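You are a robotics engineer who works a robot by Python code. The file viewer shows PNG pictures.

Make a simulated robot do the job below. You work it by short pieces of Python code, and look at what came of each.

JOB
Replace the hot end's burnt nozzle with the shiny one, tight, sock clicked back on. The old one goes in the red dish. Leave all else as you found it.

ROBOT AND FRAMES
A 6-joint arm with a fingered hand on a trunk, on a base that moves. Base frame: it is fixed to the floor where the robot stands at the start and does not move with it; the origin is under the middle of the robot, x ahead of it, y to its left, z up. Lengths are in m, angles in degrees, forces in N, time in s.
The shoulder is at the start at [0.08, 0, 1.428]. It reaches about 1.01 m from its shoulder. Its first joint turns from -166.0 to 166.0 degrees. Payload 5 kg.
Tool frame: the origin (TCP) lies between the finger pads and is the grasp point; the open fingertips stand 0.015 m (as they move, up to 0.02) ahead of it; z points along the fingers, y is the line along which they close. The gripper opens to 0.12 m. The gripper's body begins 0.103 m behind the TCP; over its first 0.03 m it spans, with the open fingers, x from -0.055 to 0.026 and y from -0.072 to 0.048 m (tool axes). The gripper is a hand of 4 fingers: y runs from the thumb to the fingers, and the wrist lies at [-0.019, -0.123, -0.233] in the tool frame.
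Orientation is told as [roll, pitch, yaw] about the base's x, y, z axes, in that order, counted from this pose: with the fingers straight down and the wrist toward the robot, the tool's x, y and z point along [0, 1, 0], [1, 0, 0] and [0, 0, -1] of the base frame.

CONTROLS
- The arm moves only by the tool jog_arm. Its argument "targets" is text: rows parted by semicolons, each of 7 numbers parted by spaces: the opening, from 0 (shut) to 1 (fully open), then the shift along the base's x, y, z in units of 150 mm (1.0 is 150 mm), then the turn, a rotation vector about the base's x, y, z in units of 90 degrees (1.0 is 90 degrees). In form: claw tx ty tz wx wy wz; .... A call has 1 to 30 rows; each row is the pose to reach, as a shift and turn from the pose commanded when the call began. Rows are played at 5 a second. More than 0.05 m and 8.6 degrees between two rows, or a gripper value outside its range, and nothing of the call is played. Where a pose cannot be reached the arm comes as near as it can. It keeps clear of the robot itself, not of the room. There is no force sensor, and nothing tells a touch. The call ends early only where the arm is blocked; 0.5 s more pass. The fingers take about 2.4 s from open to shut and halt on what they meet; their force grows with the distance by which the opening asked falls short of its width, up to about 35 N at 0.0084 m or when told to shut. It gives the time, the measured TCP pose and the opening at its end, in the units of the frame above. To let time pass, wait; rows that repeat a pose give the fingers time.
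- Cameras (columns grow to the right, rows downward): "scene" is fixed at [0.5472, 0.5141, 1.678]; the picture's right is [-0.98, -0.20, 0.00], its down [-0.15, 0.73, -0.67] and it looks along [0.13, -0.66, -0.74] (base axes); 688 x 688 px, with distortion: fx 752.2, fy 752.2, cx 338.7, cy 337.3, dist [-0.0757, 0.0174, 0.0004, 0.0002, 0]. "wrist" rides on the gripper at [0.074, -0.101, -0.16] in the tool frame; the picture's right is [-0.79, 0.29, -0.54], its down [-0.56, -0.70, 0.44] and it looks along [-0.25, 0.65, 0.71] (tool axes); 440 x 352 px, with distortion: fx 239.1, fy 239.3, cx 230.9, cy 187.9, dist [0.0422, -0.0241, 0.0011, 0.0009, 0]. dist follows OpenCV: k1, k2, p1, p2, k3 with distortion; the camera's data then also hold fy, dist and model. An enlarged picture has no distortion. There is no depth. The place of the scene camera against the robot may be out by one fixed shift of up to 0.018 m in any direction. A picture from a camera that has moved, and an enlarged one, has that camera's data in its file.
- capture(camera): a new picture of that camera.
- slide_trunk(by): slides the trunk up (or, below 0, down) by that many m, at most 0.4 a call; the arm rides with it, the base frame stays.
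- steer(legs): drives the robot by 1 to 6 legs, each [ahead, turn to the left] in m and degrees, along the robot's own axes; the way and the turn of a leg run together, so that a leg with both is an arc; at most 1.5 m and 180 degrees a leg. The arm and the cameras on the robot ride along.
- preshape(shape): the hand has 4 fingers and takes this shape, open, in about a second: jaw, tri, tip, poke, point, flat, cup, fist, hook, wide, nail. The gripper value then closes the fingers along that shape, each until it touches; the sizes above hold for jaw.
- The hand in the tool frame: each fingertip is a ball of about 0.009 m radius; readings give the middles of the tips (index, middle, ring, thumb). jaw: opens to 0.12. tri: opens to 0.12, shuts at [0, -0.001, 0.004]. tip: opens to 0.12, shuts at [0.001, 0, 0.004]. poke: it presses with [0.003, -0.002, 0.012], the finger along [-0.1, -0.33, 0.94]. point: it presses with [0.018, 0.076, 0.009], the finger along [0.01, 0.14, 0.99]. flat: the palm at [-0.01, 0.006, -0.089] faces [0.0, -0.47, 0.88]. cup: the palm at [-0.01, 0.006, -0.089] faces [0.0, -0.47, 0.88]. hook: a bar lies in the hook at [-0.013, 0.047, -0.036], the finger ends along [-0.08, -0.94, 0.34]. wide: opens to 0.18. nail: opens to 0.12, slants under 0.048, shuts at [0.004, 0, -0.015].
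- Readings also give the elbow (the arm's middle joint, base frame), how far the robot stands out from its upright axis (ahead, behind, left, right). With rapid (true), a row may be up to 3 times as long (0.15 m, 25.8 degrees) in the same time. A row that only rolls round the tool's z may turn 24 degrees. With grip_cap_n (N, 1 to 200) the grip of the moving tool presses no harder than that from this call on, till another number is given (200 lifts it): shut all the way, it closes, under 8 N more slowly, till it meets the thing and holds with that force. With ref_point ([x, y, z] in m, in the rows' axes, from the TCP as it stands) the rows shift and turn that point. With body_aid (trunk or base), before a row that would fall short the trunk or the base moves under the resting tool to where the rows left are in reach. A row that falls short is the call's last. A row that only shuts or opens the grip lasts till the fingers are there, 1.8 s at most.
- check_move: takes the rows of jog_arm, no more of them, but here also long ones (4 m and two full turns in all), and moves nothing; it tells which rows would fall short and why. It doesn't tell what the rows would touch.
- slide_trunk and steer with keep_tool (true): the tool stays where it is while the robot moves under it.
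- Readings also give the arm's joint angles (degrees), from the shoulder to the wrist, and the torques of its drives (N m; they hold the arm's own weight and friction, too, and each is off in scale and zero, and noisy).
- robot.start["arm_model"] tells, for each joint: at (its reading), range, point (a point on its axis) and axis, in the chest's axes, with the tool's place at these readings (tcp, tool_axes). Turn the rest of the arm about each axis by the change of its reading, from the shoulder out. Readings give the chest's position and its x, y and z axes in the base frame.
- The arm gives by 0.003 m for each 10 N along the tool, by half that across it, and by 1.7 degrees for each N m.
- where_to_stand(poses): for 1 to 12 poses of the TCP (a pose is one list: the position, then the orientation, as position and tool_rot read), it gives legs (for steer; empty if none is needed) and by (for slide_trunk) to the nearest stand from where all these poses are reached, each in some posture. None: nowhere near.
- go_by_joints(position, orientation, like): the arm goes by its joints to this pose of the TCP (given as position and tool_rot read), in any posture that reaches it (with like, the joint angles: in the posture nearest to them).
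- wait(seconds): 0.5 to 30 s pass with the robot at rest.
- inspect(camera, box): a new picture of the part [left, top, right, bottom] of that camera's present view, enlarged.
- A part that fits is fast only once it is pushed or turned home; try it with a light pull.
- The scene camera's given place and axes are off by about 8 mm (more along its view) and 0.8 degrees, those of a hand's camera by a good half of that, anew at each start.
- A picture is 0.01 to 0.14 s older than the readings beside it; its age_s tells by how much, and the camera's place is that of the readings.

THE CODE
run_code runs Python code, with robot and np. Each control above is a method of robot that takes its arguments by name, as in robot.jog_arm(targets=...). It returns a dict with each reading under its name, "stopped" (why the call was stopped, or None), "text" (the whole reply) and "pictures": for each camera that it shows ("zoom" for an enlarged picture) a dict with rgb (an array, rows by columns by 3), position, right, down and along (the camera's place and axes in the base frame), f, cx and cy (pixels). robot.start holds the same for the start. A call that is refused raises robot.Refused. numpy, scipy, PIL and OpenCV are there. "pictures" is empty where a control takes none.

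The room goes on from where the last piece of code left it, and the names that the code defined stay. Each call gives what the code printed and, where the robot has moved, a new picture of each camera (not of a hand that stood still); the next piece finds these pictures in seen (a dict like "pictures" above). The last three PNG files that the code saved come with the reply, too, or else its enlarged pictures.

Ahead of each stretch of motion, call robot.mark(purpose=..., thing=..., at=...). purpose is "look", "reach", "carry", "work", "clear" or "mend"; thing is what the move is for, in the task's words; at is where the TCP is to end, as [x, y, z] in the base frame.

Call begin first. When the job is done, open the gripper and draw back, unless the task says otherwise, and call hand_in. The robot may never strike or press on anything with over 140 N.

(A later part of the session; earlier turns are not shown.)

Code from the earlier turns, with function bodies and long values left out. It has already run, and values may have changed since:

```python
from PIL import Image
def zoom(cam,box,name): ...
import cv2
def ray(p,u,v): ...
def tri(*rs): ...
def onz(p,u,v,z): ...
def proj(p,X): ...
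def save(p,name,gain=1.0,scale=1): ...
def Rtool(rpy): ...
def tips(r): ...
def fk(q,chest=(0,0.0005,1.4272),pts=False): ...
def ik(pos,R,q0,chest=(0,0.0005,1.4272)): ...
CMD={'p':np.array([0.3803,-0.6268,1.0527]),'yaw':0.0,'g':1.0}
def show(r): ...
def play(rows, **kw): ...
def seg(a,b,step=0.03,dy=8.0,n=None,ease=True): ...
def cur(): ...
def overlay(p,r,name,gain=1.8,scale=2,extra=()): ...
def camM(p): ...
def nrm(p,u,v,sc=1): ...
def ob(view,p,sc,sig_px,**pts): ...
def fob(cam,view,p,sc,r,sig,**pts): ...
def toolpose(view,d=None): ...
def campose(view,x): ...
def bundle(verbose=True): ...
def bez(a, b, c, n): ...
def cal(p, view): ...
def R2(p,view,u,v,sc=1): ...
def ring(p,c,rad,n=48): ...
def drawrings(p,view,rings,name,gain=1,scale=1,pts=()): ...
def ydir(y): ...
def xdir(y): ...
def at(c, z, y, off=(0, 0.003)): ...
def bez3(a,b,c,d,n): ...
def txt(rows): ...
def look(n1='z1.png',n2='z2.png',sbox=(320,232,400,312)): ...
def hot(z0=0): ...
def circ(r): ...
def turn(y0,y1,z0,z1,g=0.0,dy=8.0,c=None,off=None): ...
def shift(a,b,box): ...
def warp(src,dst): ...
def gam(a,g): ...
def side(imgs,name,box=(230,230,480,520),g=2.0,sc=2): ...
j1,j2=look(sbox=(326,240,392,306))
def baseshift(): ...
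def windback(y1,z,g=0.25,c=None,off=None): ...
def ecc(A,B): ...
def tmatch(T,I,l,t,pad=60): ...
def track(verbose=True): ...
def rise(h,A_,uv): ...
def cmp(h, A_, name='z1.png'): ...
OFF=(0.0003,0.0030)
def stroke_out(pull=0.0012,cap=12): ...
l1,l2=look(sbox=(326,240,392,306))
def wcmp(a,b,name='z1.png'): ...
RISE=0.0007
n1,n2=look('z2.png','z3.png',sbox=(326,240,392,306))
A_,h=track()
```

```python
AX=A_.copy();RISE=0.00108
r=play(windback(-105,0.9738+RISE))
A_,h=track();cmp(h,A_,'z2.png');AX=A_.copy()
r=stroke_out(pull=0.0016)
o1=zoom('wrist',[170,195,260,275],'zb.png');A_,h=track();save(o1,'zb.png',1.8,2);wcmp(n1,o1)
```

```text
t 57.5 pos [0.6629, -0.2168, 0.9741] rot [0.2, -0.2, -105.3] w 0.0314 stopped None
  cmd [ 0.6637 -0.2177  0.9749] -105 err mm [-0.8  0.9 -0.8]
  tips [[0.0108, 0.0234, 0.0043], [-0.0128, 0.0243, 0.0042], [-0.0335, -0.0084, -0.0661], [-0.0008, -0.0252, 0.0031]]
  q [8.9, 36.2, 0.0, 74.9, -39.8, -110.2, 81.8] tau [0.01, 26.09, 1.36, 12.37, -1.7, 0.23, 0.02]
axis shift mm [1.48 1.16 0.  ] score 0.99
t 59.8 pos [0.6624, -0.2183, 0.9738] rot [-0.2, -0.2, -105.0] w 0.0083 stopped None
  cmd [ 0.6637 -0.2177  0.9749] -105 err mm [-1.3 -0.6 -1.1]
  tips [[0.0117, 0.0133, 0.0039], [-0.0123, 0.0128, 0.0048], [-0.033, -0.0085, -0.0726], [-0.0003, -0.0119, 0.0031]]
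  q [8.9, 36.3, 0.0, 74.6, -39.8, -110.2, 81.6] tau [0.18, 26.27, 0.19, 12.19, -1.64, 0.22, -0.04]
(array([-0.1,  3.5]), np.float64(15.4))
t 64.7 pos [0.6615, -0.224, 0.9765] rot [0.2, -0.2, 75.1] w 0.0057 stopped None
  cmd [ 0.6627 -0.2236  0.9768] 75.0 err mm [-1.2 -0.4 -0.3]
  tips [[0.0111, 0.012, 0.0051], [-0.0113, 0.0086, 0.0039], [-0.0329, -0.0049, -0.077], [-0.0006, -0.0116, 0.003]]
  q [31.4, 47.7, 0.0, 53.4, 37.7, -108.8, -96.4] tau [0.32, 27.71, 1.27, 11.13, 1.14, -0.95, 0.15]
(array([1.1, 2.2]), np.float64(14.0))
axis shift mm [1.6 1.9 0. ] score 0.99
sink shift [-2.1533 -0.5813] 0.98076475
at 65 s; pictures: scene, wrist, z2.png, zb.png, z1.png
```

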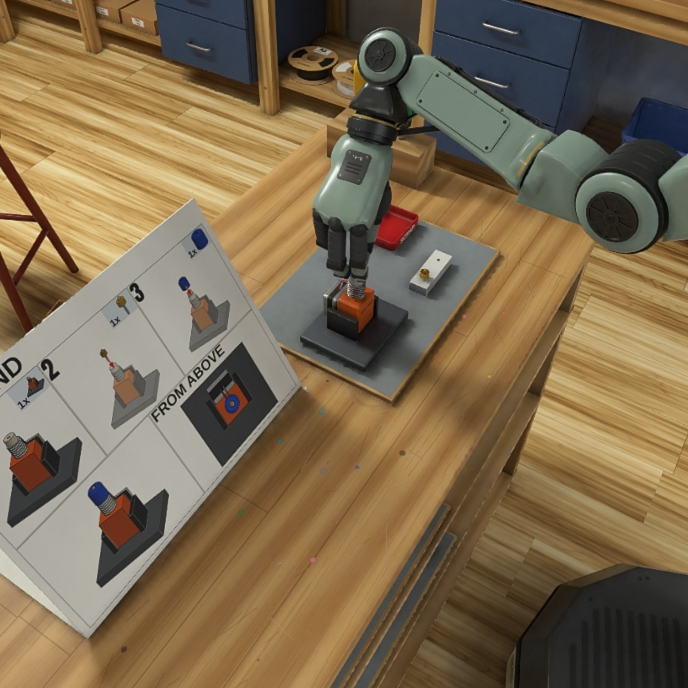

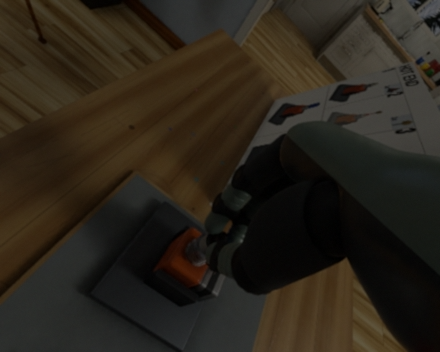

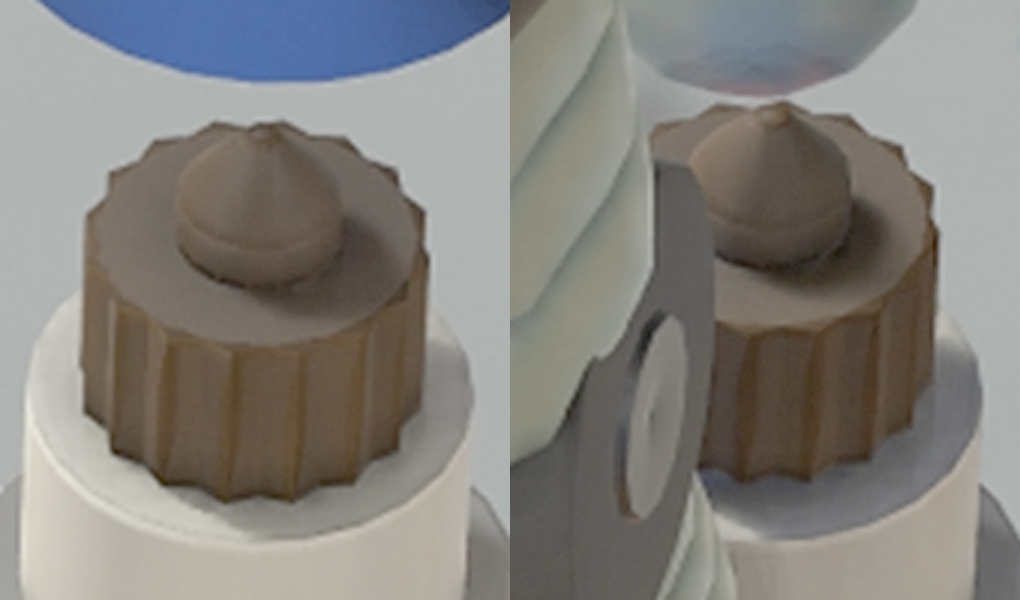

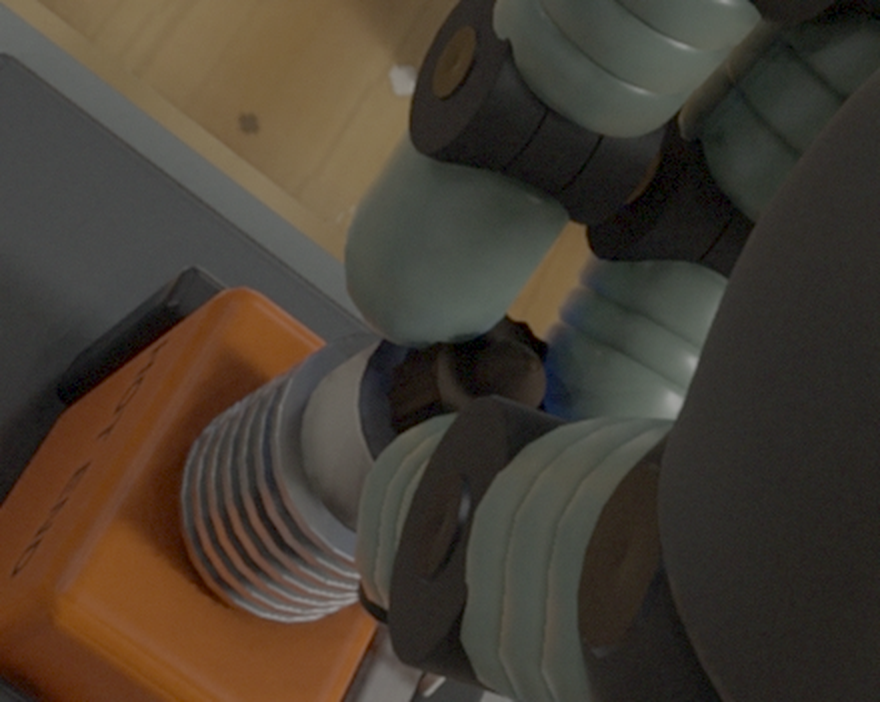

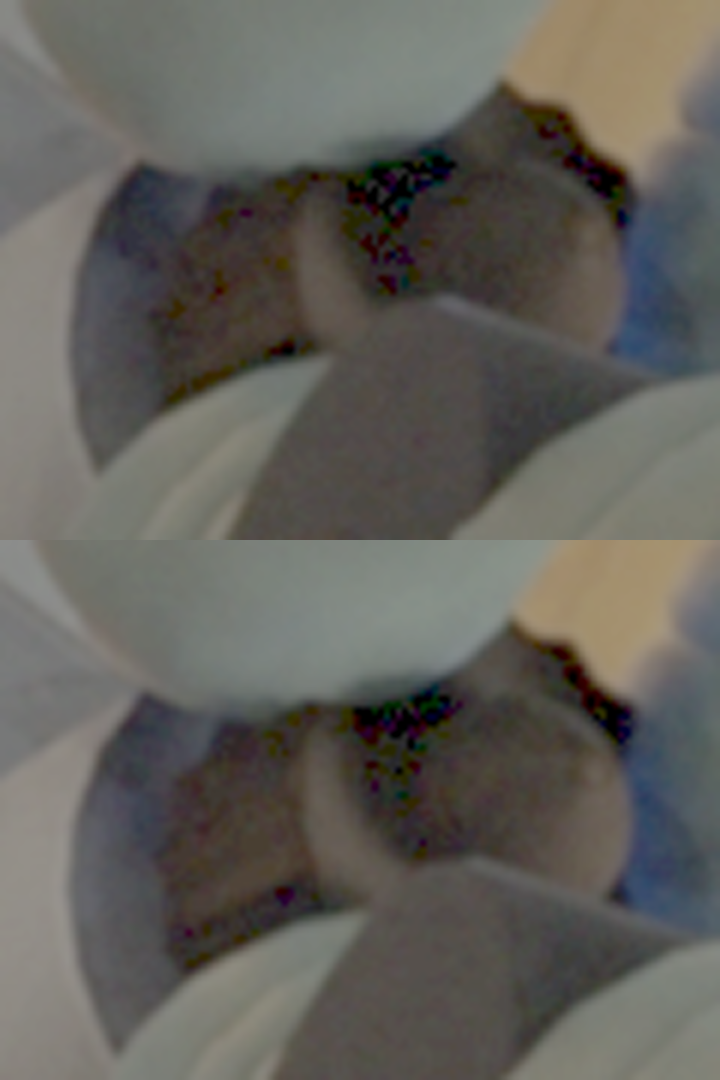

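```python
BIAS=np.array([-0.0002,-0.0005,0])
AX=A_+BIAS;RISE=0.00143
r=play(windback(-105,0.9738+RISE))
A_,h=track();cmp(h,A_,'z2.png');AX=A_+BIAS
r=stroke_out(pull=0.0016)
p1=zoom('wrist',[170,195,260,275],'zb.png');A_,h=track();save(p1,'zb.png',1.8,2);wcmp(o1,p1)
```

```text
t 68.8 pos [0.6634, -0.2176, 0.9769] rot [0.3, -0.2, -105.4] w 0.0307 stopped None
  cmd [ 0.6636 -0.2174  0.9752] -105 err mm [-0.2 -0.2  1.7]
  tips [[0.0109, 0.0246, 0.0052], [-0.0117, 0.0238, 0.0051], [-0.0331, -0.0082, -0.0647], [-0.001, -0.0245, 0.0035]]
  q [8.8, 36.3, 0.0, 74.8, -39.9, -110.3, 82.0] tau [0.46, 25.37, 0.32, 11.66, -1.83, 0.17, -0.02]
axis shift mm [1.57 1.86 0.  ] score 0.99
t 71.1 pos [0.6623, -0.2177, 0.9763] rot [0.1, -0.3, -105.2] w 0.0047 stopped None
  cmd [ 0.6636 -0.2175  0.9752] -105 err mm [-1.3 -0.2  1.1]
  tips [[0.0124, 0.0108, 0.0054], [-0.011, 0.0123, 0.0049], [-0.0326, -0.008, -0.0721], [0.0002, -0.0129, 0.0029]]
  q [8.9, 36.4, 0.0, 74.6, -40.0, -110.3, 81.7] tau [-1.67, 25.91, 1.57, 11.68, -1.08, 0.35, -0.03]
(array([0.1, 2.1]), np.float64(15.0))
t 75.9 pos [0.6632, -0.2242, 0.9772] rot [-0.2, -0.3, 75.0] w 0.003 stopped None
  cmd [ 0.6626 -0.2234  0.9772] 75.0 err mm [ 0.6 -0.8  0. ]
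  tips [[0.0113, 0.0113, 0.0055], [-0.0115, 0.0078, 0.0054], [-0.0326, -0.0044, -0.0782], [-0.0005, -0.0122, 0.0029]]
  q [31.5, 47.3, 0.0, 54.2, 37.9, -109.0, -96.3] tau [1.29, 28.34, 0.96, 12.07, 0.58, -0.36, 0.0]
(array([1.1, 1.7]), np.float64(14.0))
axis shift mm [1.46 1.92 0.  ] score 0.99
sink shift [-1.3309  4.0692] 0.984082
at 76 s; pictures: scene, wrist, z2.png, zb.png, z1.png
```

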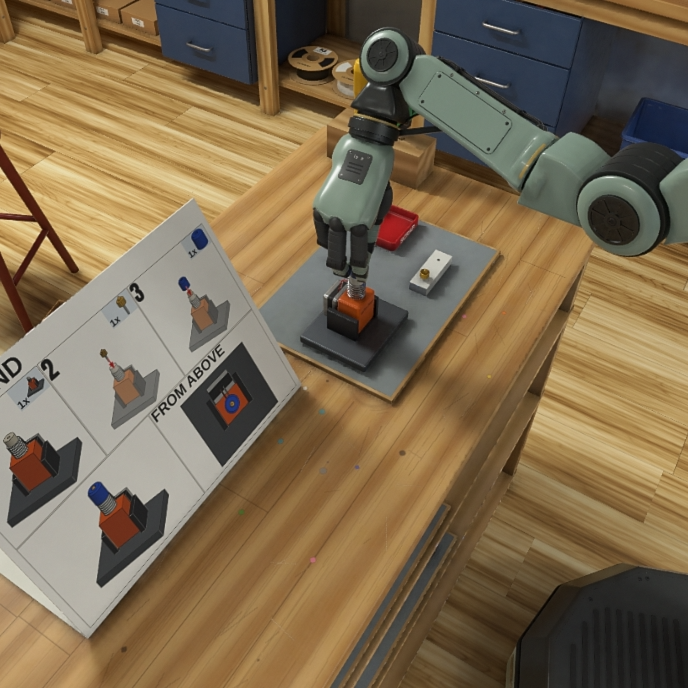

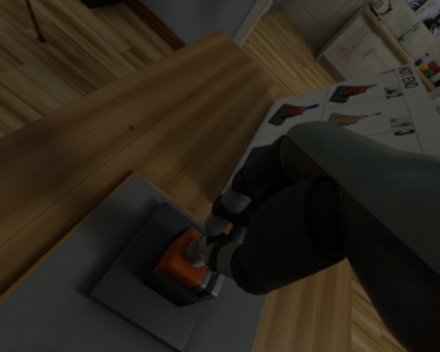

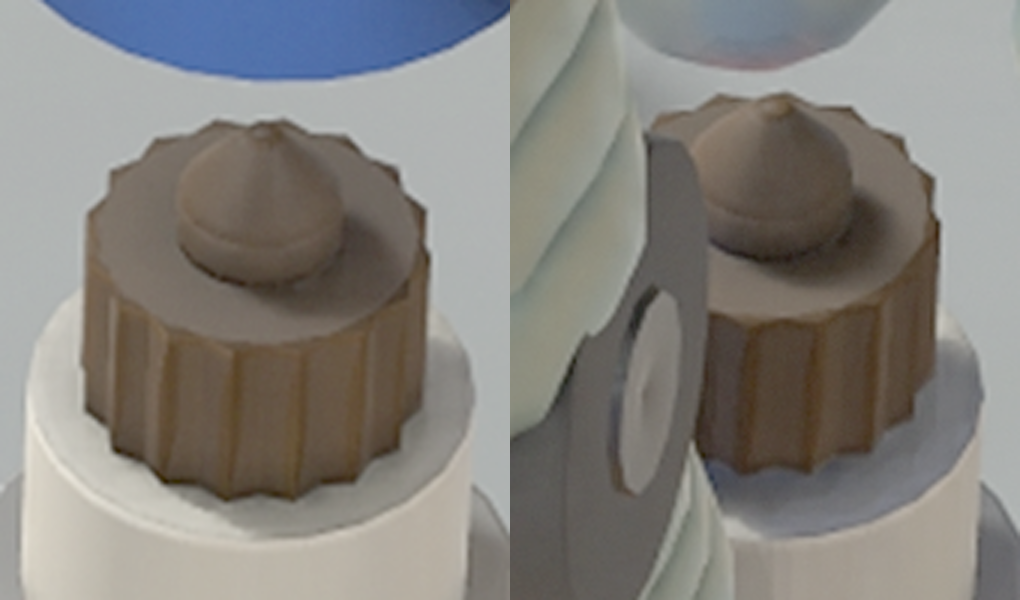

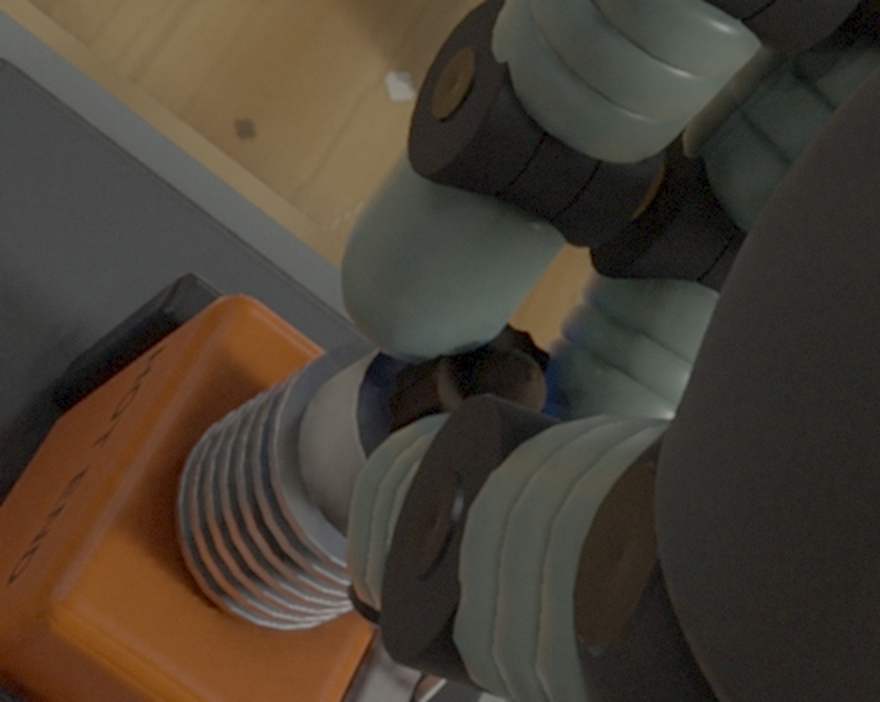

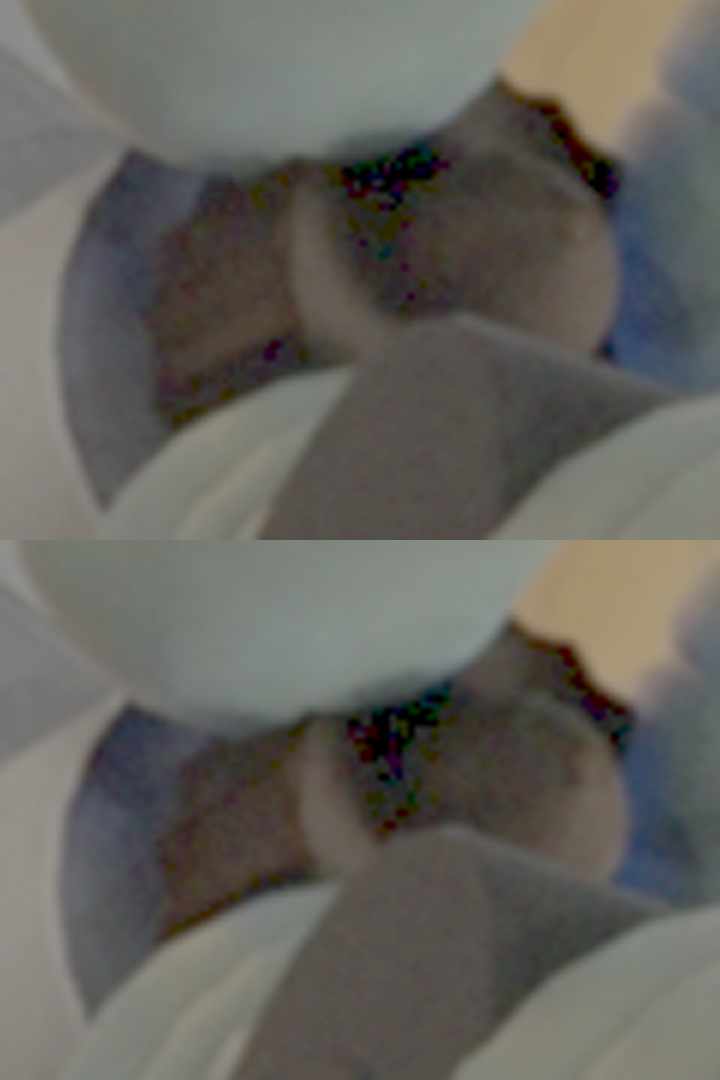

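```python
r=play([(0,CMD['p']+[0,0,0.001],75),(0,CMD['p']+[0,0,0.002],75)]);print(circ(r))
q1=zoom('wrist',[170,195,260,275],'zb.png');A2,h=track();save(q1,'zb.png',1.8,2);wcmp(p1,q1)
```

```text
t 76.3 pos [0.6632, -0.2242, 0.9776] rot [-0.2, -0.2, 74.9] w 0.0029 stopped None
  cmd [ 0.6626 -0.2234  0.9792] 75 err mm [ 0.6 -0.8 -1.6]
  tips [[0.0113, 0.0113, 0.0055], [-0.0115, 0.0078, 0.0054], [-0.0326, -0.0044, -0.0782], [-0.0005, -0.0122, 0.0029]]
  q [31.5, 47.3, 0.0, 54.3, 37.9, -109.0, -96.1] tau [0.77, 30.35, 0.93, 12.79, 1.16, -0.4, 0.14]
(array([1.1, 1.7]), np.float64(14.0))
axis shift mm [1.45 1.91 0.  ] score 0.99
sink shift [-0.6535  0.0546] 0.98345315
at 76 s; pictures: scene, wrist, zb.png, z1.png
```

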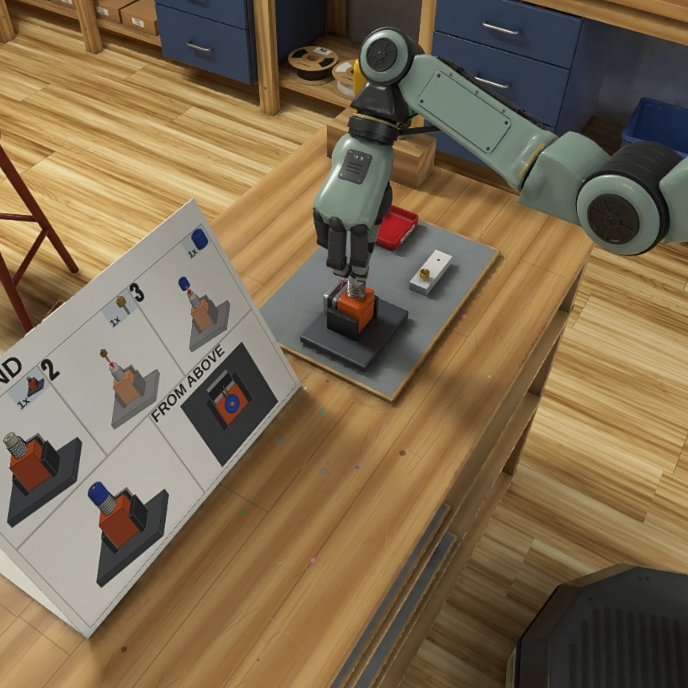

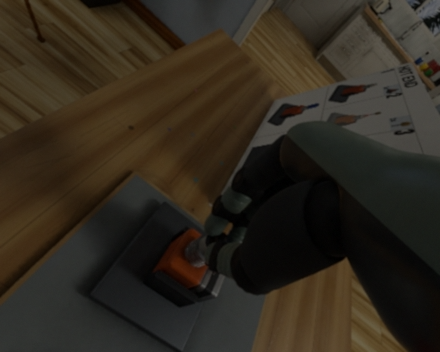

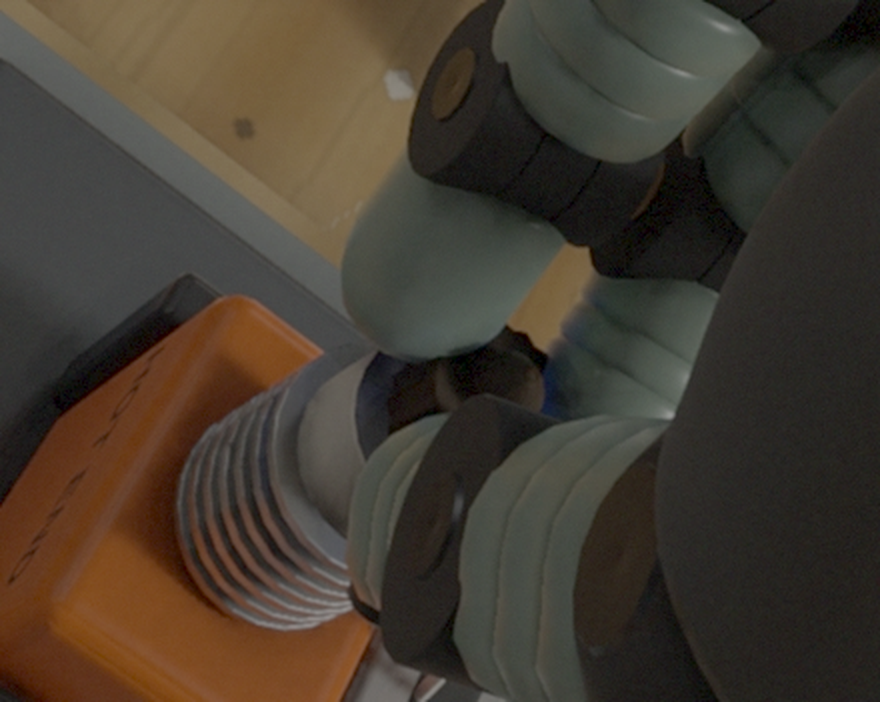

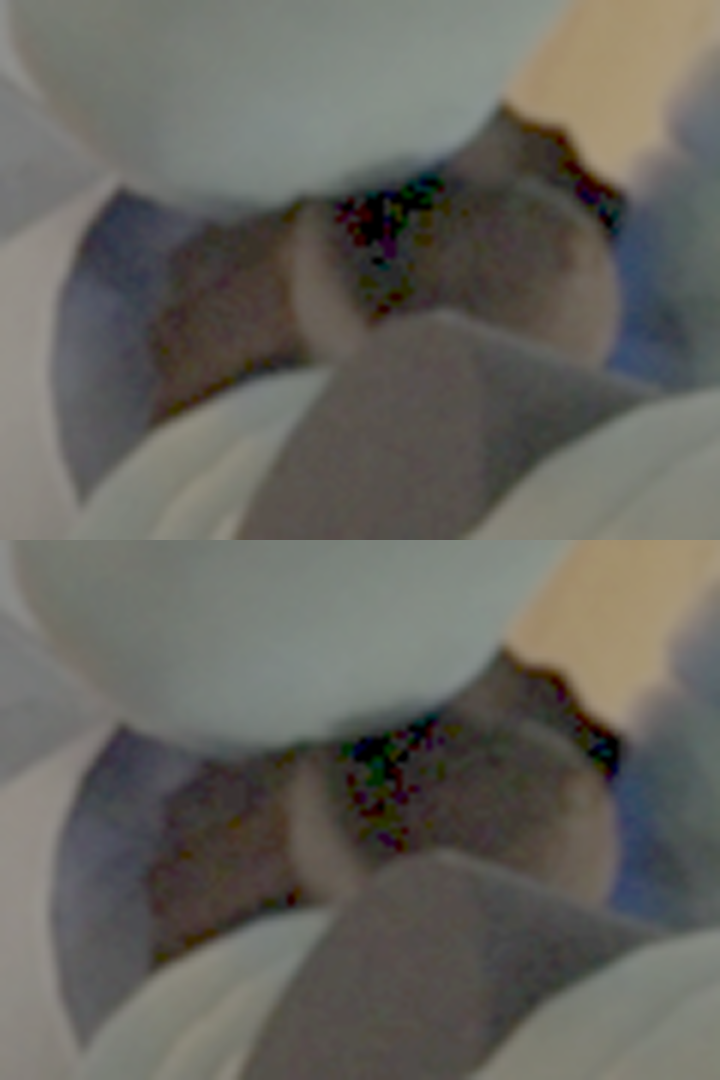

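```python
def stroke_out(pull=0.003,cap=12):
    z=0.9738+RISE;g=at(AX,z,-105,OFF)
    robot.mark(purpose='work',thing='burnt nozzle',at=list(at(AX,z+0.00035+pull,75,OFF)))
    r=play([(0.2,g,-105),(0,g,-105)],grip_cap_n=cap);print(circ(r))
    rows=turn(-105,75,z,z+0.00035,dy=8.2);n=len(rows)
    rows=[(g_,p+[0,0,pull*((i+1)/n)**3],y) for i,(g_,p,y) in enumerate(rows)]
    r=play(rows);print(circ(r))
    return r
AX=A_+BIAS;RISE=0.0018
r=play(windback(-105,0.9738+RISE))
A_,h=track();cmp(h,A_,'z2.png');AX=A_+BIAS
r=stroke_out()
q2=zoom('wrist',[170,195,260,275],'zb.png');A_,h=track();save(q2,'zb.png',1.8,2);wcmp(q1,q2)
```

```text
t 80.4 pos [0.6628, -0.2183, 0.9755] rot [-0.2, -0.2, -105.3] w 0.0315 stopped None
  cmd [ 0.6634 -0.2174  0.9756] -105 err mm [-0.6 -0.9 -0.1]
  tips [[0.0106, 0.0244, 0.0047], [-0.0119, 0.0243, 0.005], [-0.0329, -0.0084, -0.0657], [0.0005, -0.0255, 0.003]]
  q [8.9, 36.4, 0.0, 74.6, -39.8, -110.3, 81.7] tau [0.01, 26.01, 0.89, 12.74, -1.91, 0.12, 0.02]
axis shift mm [ 1.45  1.91 -0.  ] score 0.99
t 82.9 pos [0.6626, -0.2187, 0.9753] rot [-0.3, -0.3, -105.0] w 0.0074 stopped None
  cmd [ 0.6634 -0.2174  0.9756] -105 err mm [-0.8 -1.3 -0.3]
  tips [[0.012, 0.0115, 0.0041], [-0.0122, 0.0127, 0.0045], [-0.0328, -0.0081, -0.0713], [0.0002, -0.0135, 0.0023]]
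  q [8.8, 36.4, 0.0, 74.4, -40.0, -110.4, 81.5] tau [-0.66, 25.41, 0.79, 11.64, -1.22, 0.55, 0.02]
(array([-0.6,  2.2]), np.float64(15.7))
t 87.8 pos [0.6628, -0.2229, 0.976] rot [-0.2, 0.1, 75.0] w 0.0053 stopped None
  cmd [ 0.6625 -0.2234  0.9789] 75.0 err mm [ 0.3  0.5 -3. ]
  tips [[0.0107, 0.0123, 0.0044], [-0.0117, 0.0085, 0.0046], [-0.0333, -0.0063, -0.079], [-0.0007, -0.0126, 0.003]]
  q [31.4, 47.2, 0.0, 54.4, 37.7, -109.0, -96.2] tau [0.85, 30.33, 0.71, 13.43, 1.13, -0.38, 0.1]
(array([1. , 1.7]), np.float64(14.4))
axis shift mm [1.59 2.14 0.  ] score 0.99
sink shift [ 0.8007 -2.2387] 0.9833064
at 88 s; pictures: scene, wrist, z2.png, zb.png, z1.png
```

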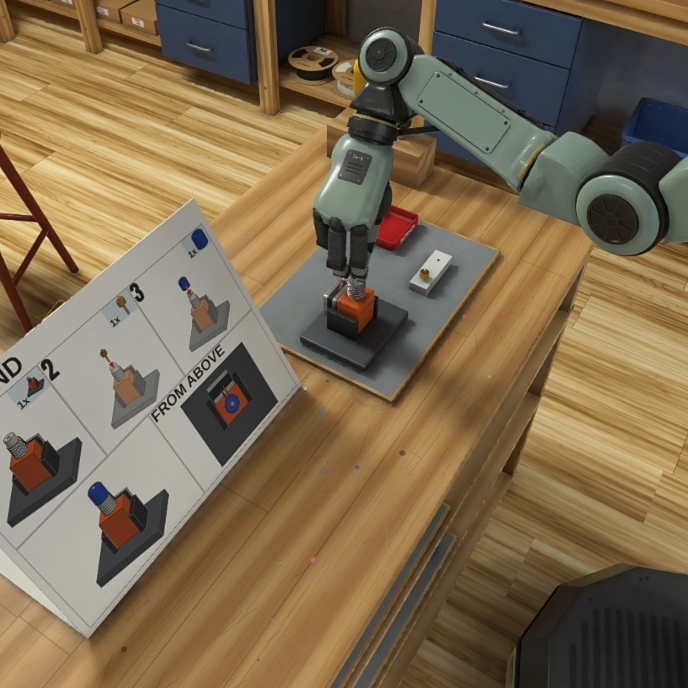

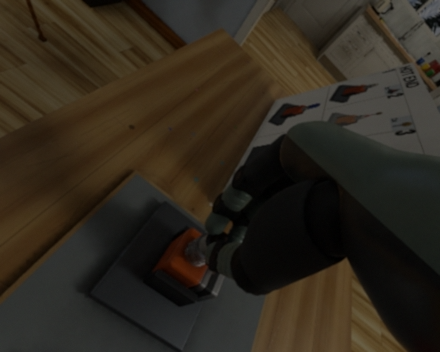

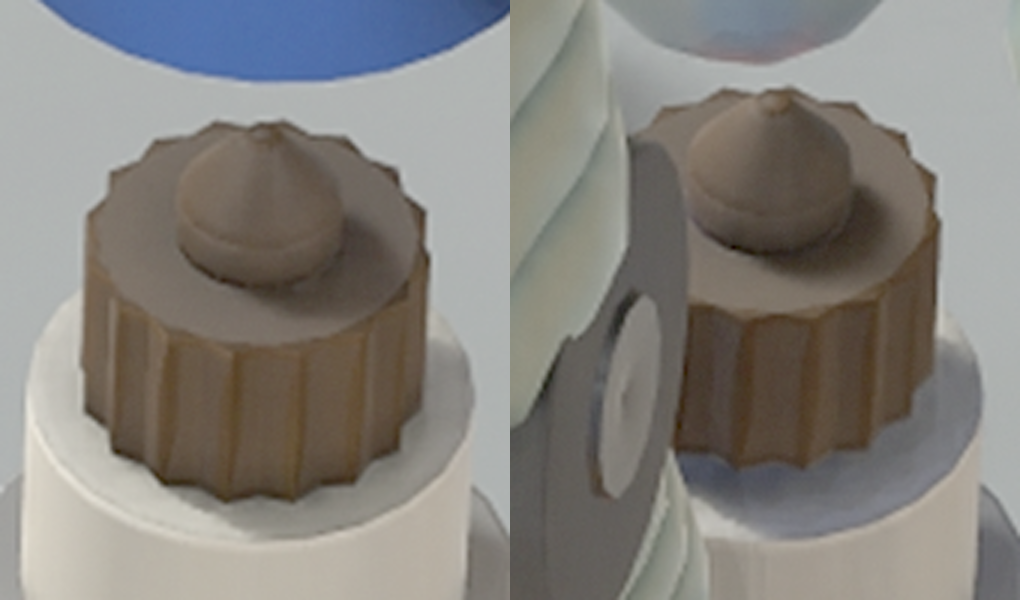

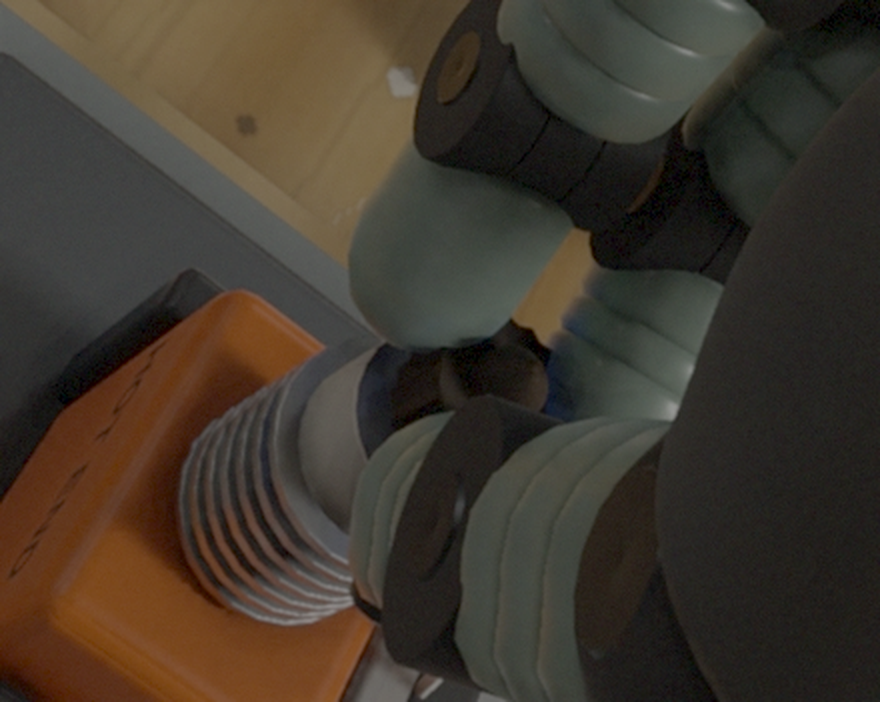

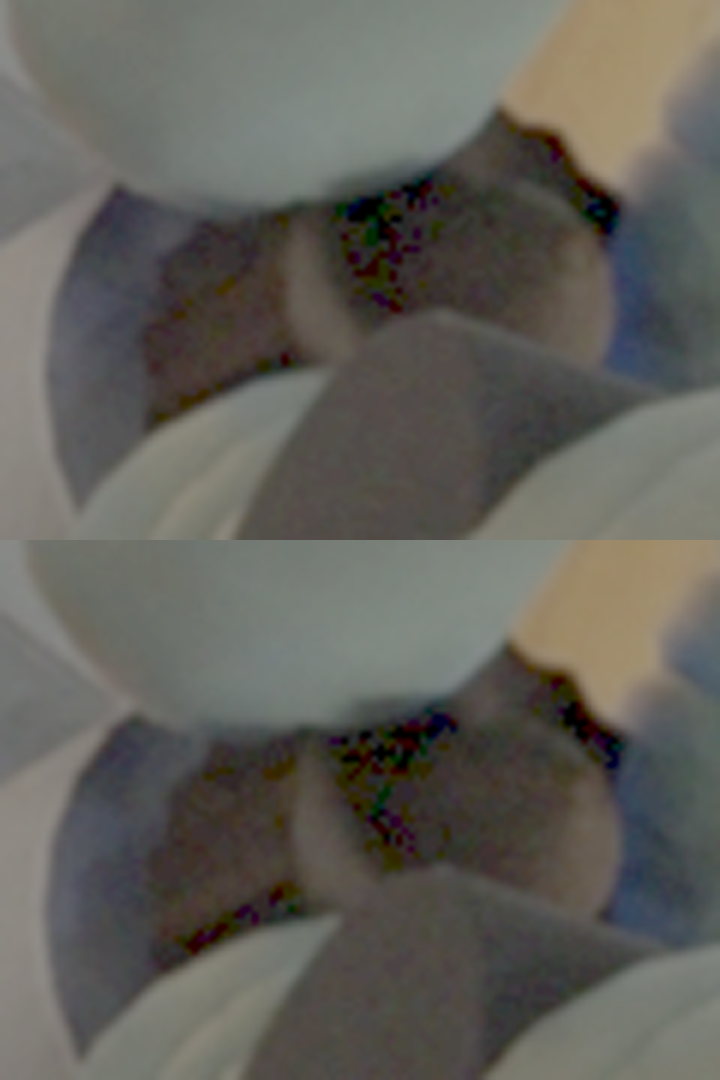

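```python
NST=6;prev=q2
def more_out(k):
    global AX,RISE,A_,NST,prev,last
    for i in range(k):
        AX=A_+BIAS;RISE=0.00036*NST
        r=play(windback(-105,0.9738+RISE))
        A_,h=track();cmp(h,A_,'z2.png');AX=A_+BIAS
        r=stroke_out();NST+=1
        w=zoom('wrist',[170,195,260,275],'zb.png');A_,h=track();save(w,'zb.png',1.8,2);wcmp(prev,w);prev=w
        ez=r['position'][2]-CMD['p'][2];print('stroke',NST,'ez',ez)
        if ez>-0.0015 or r['stopped']: break
more_out(2)
```

```text
t 91.9 pos [0.6633, -0.2169, 0.976] rot [0.1, -0.1, -105.1] w 0.0302 stopped None
  cmd [ 0.6636 -0.2172  0.976 ] -105 err mm [-0.3  0.3  0. ]
  tips [[0.0119, 0.0241, 0.0053], [-0.0117, 0.0243, 0.0041], [-0.0338, -0.0077, -0.0657], [-0.0003, -0.025, 0.0048]]
  q [8.9, 36.3, 0.0, 74.7, -39.8, -110.3, 81.7] tau [0.59, 26.22, 1.04, 11.34, -1.78, 0.2, 0.02]
axis shift mm [1.58 2.14 0.  ] score 0.99
t 93.8 pos [0.6632, -0.2171, 0.9758] rot [-0.3, 0.0, -104.9] w 0.0074 stopped None
  cmd [ 0.6636 -0.2172  0.976 ] -105 err mm [-0.4  0.1 -0.2]
  tips [[0.0116, 0.0117, 0.0059], [-0.0109, 0.0136, 0.0039], [-0.0331, -0.0081, -0.0685], [0.0011, -0.012, 0.0034]]
  q [8.9, 36.4, 0.0, 74.7, -39.8, -110.3, 81.4] tau [0.56, 25.69, 1.24, 12.13, -1.74, 0.25, -0.02]
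(array([-0.5,  2.9]), np.float64(15.0))
t 98.7 pos [0.6632, -0.2224, 0.9775] rot [0.1, -0.2, 75.4] w 0.0037 stopped None
  cmd [ 0.6626 -0.2231  0.9793] 75.0 err mm [ 0.6  0.7 -1.8]
  tips [[0.0122, 0.0116, 0.0057], [-0.012, 0.0107, 0.0046], [-0.0323, -0.0054, -0.0774], [0.0002, -0.0105, 0.003]]
  q [31.4, 47.5, 0.0, 53.9, 37.7, -109.1, -96.4] tau [-0.67, 31.07, 0.83, 12.85, 1.67, 0.12, -0.08]
(array([0.4, 3.7]), np.float64(14.2))
axis shift mm [1.61 2.09 0.  ] score 0.99
sink shift [1.9979 0.9335] 0.98717207
stroke 7 ez -0.0018099999999999783
t 102.9 pos [0.6646, -0.2171, 0.9761] rot [0.1, -0.3, -104.9] w 0.0319 stopped None
  cmd [ 0.6636 -0.2172  0.9763] -105 err mm [ 1.   0.1 -0.2]
  tips [[0.0105, 0.0238, 0.004], [-0.011, 0.0235, 0.0042], [-0.0335, -0.008, -0.0649], [0.0, -0.0251, 0.0029]]
  q [8.8, 36.4, 0.0, 74.7, -39.9, -110.2, 81.6] tau [0.5, 26.2, 0.55, 11.79, -1.69, 0.31, -0.02]
axis shift mm [1.6 2.1 0. ] score 0.99
t 105.2 pos [0.6647, -0.2173, 0.9758] rot [0.0, -0.2, -104.8] w 0.0098 stopped None
  cmd [ 0.6636 -0.2172  0.9763] -105 err mm [ 1.1 -0.1 -0.5]
  tips [[0.0111, 0.0119, 0.0035], [-0.0112, 0.0119, 0.0038], [-0.0328, -0.0084, -0.0674], [0.0003, -0.0128, 0.0035]]
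  q [8.8, 36.4, 0.0, 74.6, -39.9, -110.2, 81.5] tau [-0.16, 25.79, 0.69, 12.4, -1.95, 0.26, 0.08]
(array([-0. ,  2.1]), np.float64(14.9))
t 110.1 pos [0.6622, -0.2229, 0.9772] rot [-0.2, 0.0, 75.2] w 0.0066 stopped None
  cmd [ 0.6626 -0.2232  0.9797] 75.0 err mm [-0.4  0.3 -2.5]
  tips [[0.0124, 0.0106, 0.0039], [-0.0104, 0.0106, 0.0042], [-0.0338, -0.0049, -0.0775], [0.0001, -0.0113, 0.0034]]
  q [31.4, 47.3, 0.0, 54.4, 37.7, -109.1, -96.4] tau [-0.07, 31.59, 1.08, 12.9, 1.3, -0.32, 0.03]
(array([1. , 2.6]), np.float64(13.9))
axis shift mm [1.59 1.94 0.  ] score 0.99
sink shift [-1.287  -1.1677] 0.9827378
stroke 8 ez -0.0024699999999999722
at 110 s; pictures: scene, wrist, z2.png, zb.png, z1.png
```

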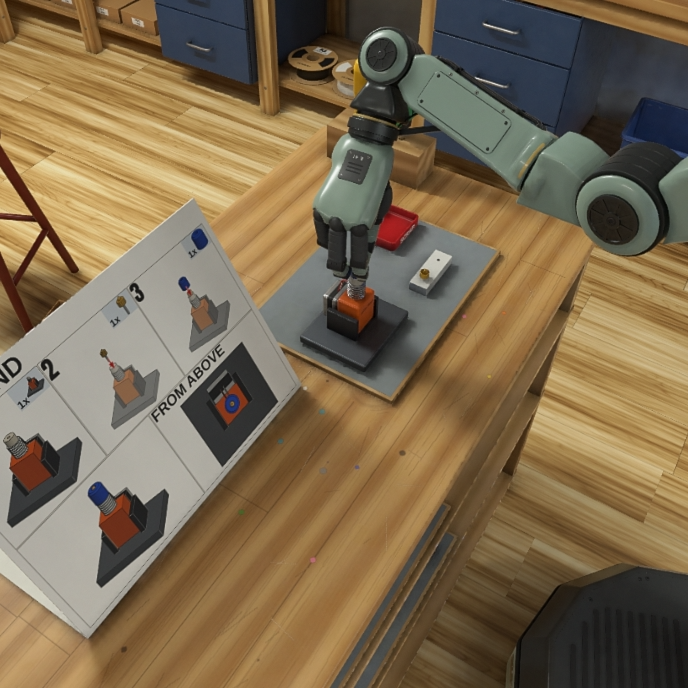

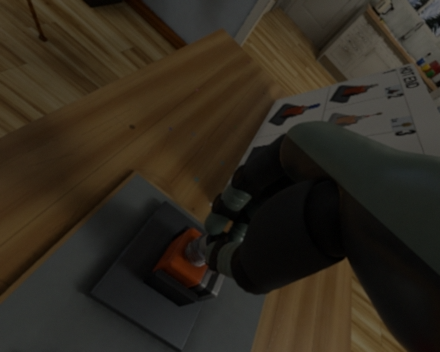

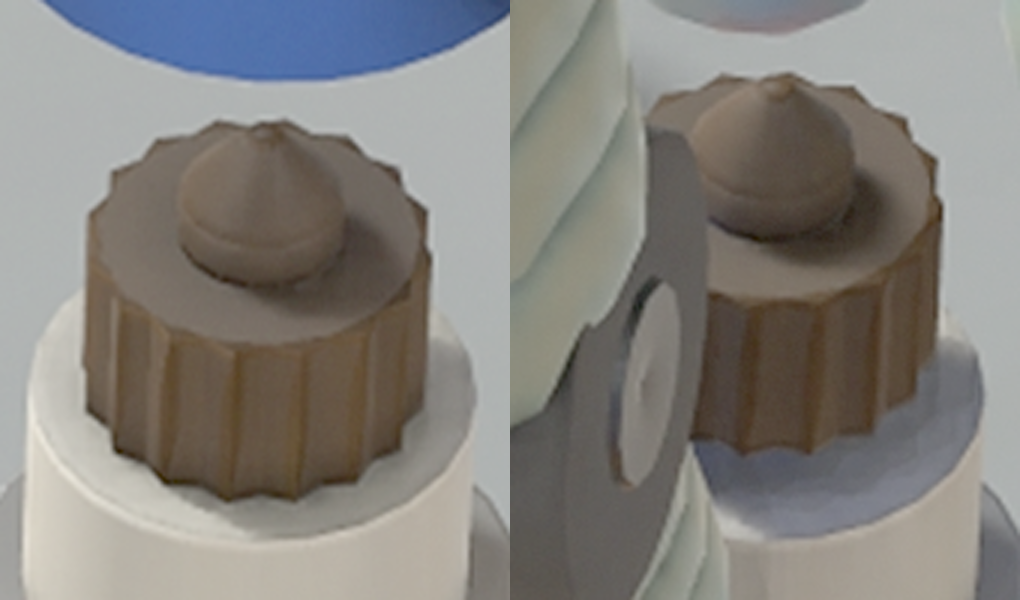

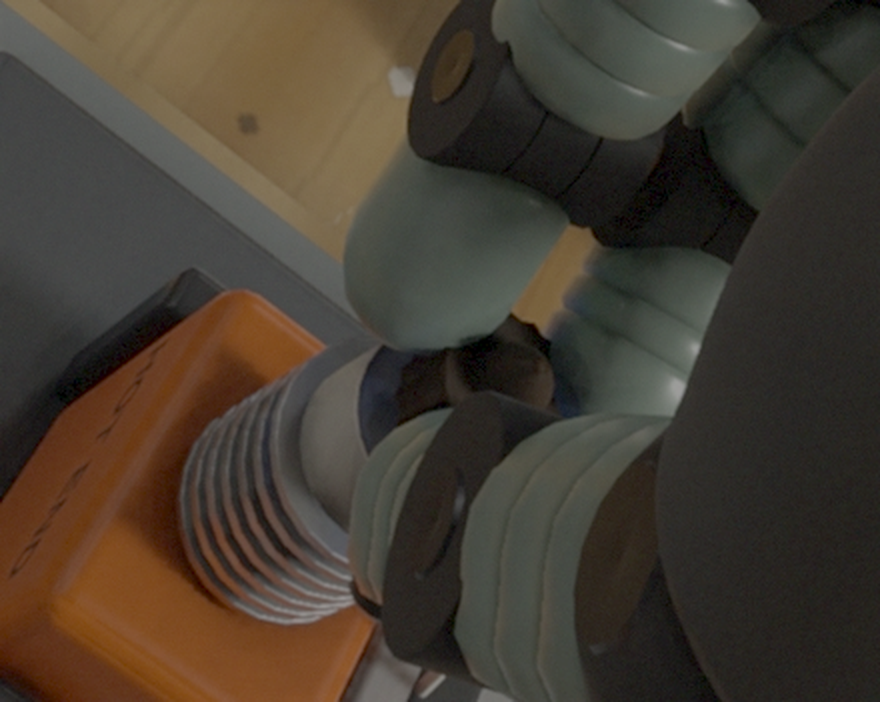

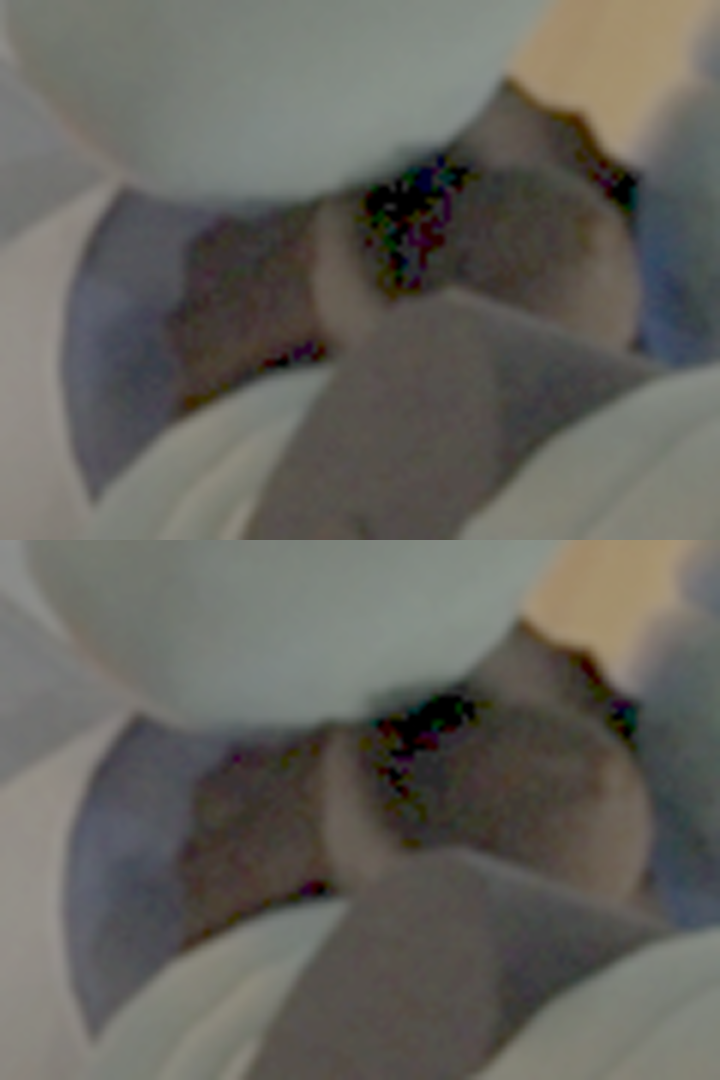

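```python
def more_out(k):
    global AX,RISE,A_,NST,prev,last
    for i in range(k):
        AX=A_+BIAS;RISE=0.000385*NST
        r=play(windback(-105,0.9738+RISE))
        A_,h=track();cmp(h,A_,'z2.png');AX=A_+BIAS
        r=stroke_out();NST+=1
        w=zoom('wrist',[170,195,260,275],'zb.png');A_,h=track();save(w,'zb.png',1.8,2);wcmp(prev,w);prev=w
        ez=r['position'][2]-CMD['p'][2];print('stroke',NST,'ez',ez)
        if ez>-0.0017 or r['stopped']: break
more_out(2)
```

```text
t 114.1 pos [0.6629, -0.2193, 0.9785] rot [0.0, -0.3, -105.1] w 0.0314 stopped None
  cmd [ 0.6636 -0.2174  0.9769] -105 err mm [-0.7 -1.9  1.6]
  tips [[0.0118, 0.023, 0.0045], [-0.0109, 0.0246, 0.0056], [-0.0335, -0.0076, -0.0662], [-0.0012, -0.025, 0.0031]]
  q [8.9, 36.4, 0.0, 74.7, -40.0, -110.4, 81.7] tau [0.67, 25.61, 0.23, 12.21, -1.82, 0.2, -0.05]
axis shift mm [ 1.58  1.94 -0.  ] score 0.99
t 116.2 pos [0.6631, -0.2191, 0.978] rot [-0.2, -0.3, -105.0] w 0.0058 stopped None
  cmd [ 0.6636 -0.2174  0.9769] -105 err mm [-0.5 -1.7  1.1]
  tips [[0.0106, 0.0114, 0.0048], [-0.0109, 0.0084, 0.0038], [-0.0331, -0.0074, -0.0712], [0.0003, -0.012, 0.003]]
  q [8.9, 36.4, 0.0, 74.6, -39.9, -110.4, 81.4] tau [0.59, 26.14, 1.28, 11.62, -1.96, 0.12, -0.06]
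(array([1. , 1.7]), np.float64(13.7))
t 121.1 pos [0.6624, -0.2244, 0.979] rot [0.0, 0.1, 75.2] w 0.0051 stopped None
  cmd [ 0.6626 -0.2233  0.9802] 75.0 err mm [-0.2 -1.1 -1.2]
  tips [[0.012, 0.0094, 0.0053], [-0.0109, 0.0084, 0.0038], [-0.0327, -0.0053, -0.0771], [-0.0004, -0.012, 0.003]]
  q [31.4, 47.5, 0.0, 54.3, 37.6, -109.3, -96.0] tau [1.16, 28.75, 1.35, 13.04, 0.63, -0.38, -0.07]
(array([0.9, 1.6]), np.float64(13.6))
axis shift mm [1.56 1.97 0.  ] score 0.99
sink shift [-4.4731  4.0467] 0.9724904
stroke 9 ez -0.0012299999999999534
at 121 s; pictures: scene, wrist, z2.png, zb.png, z1.png
```

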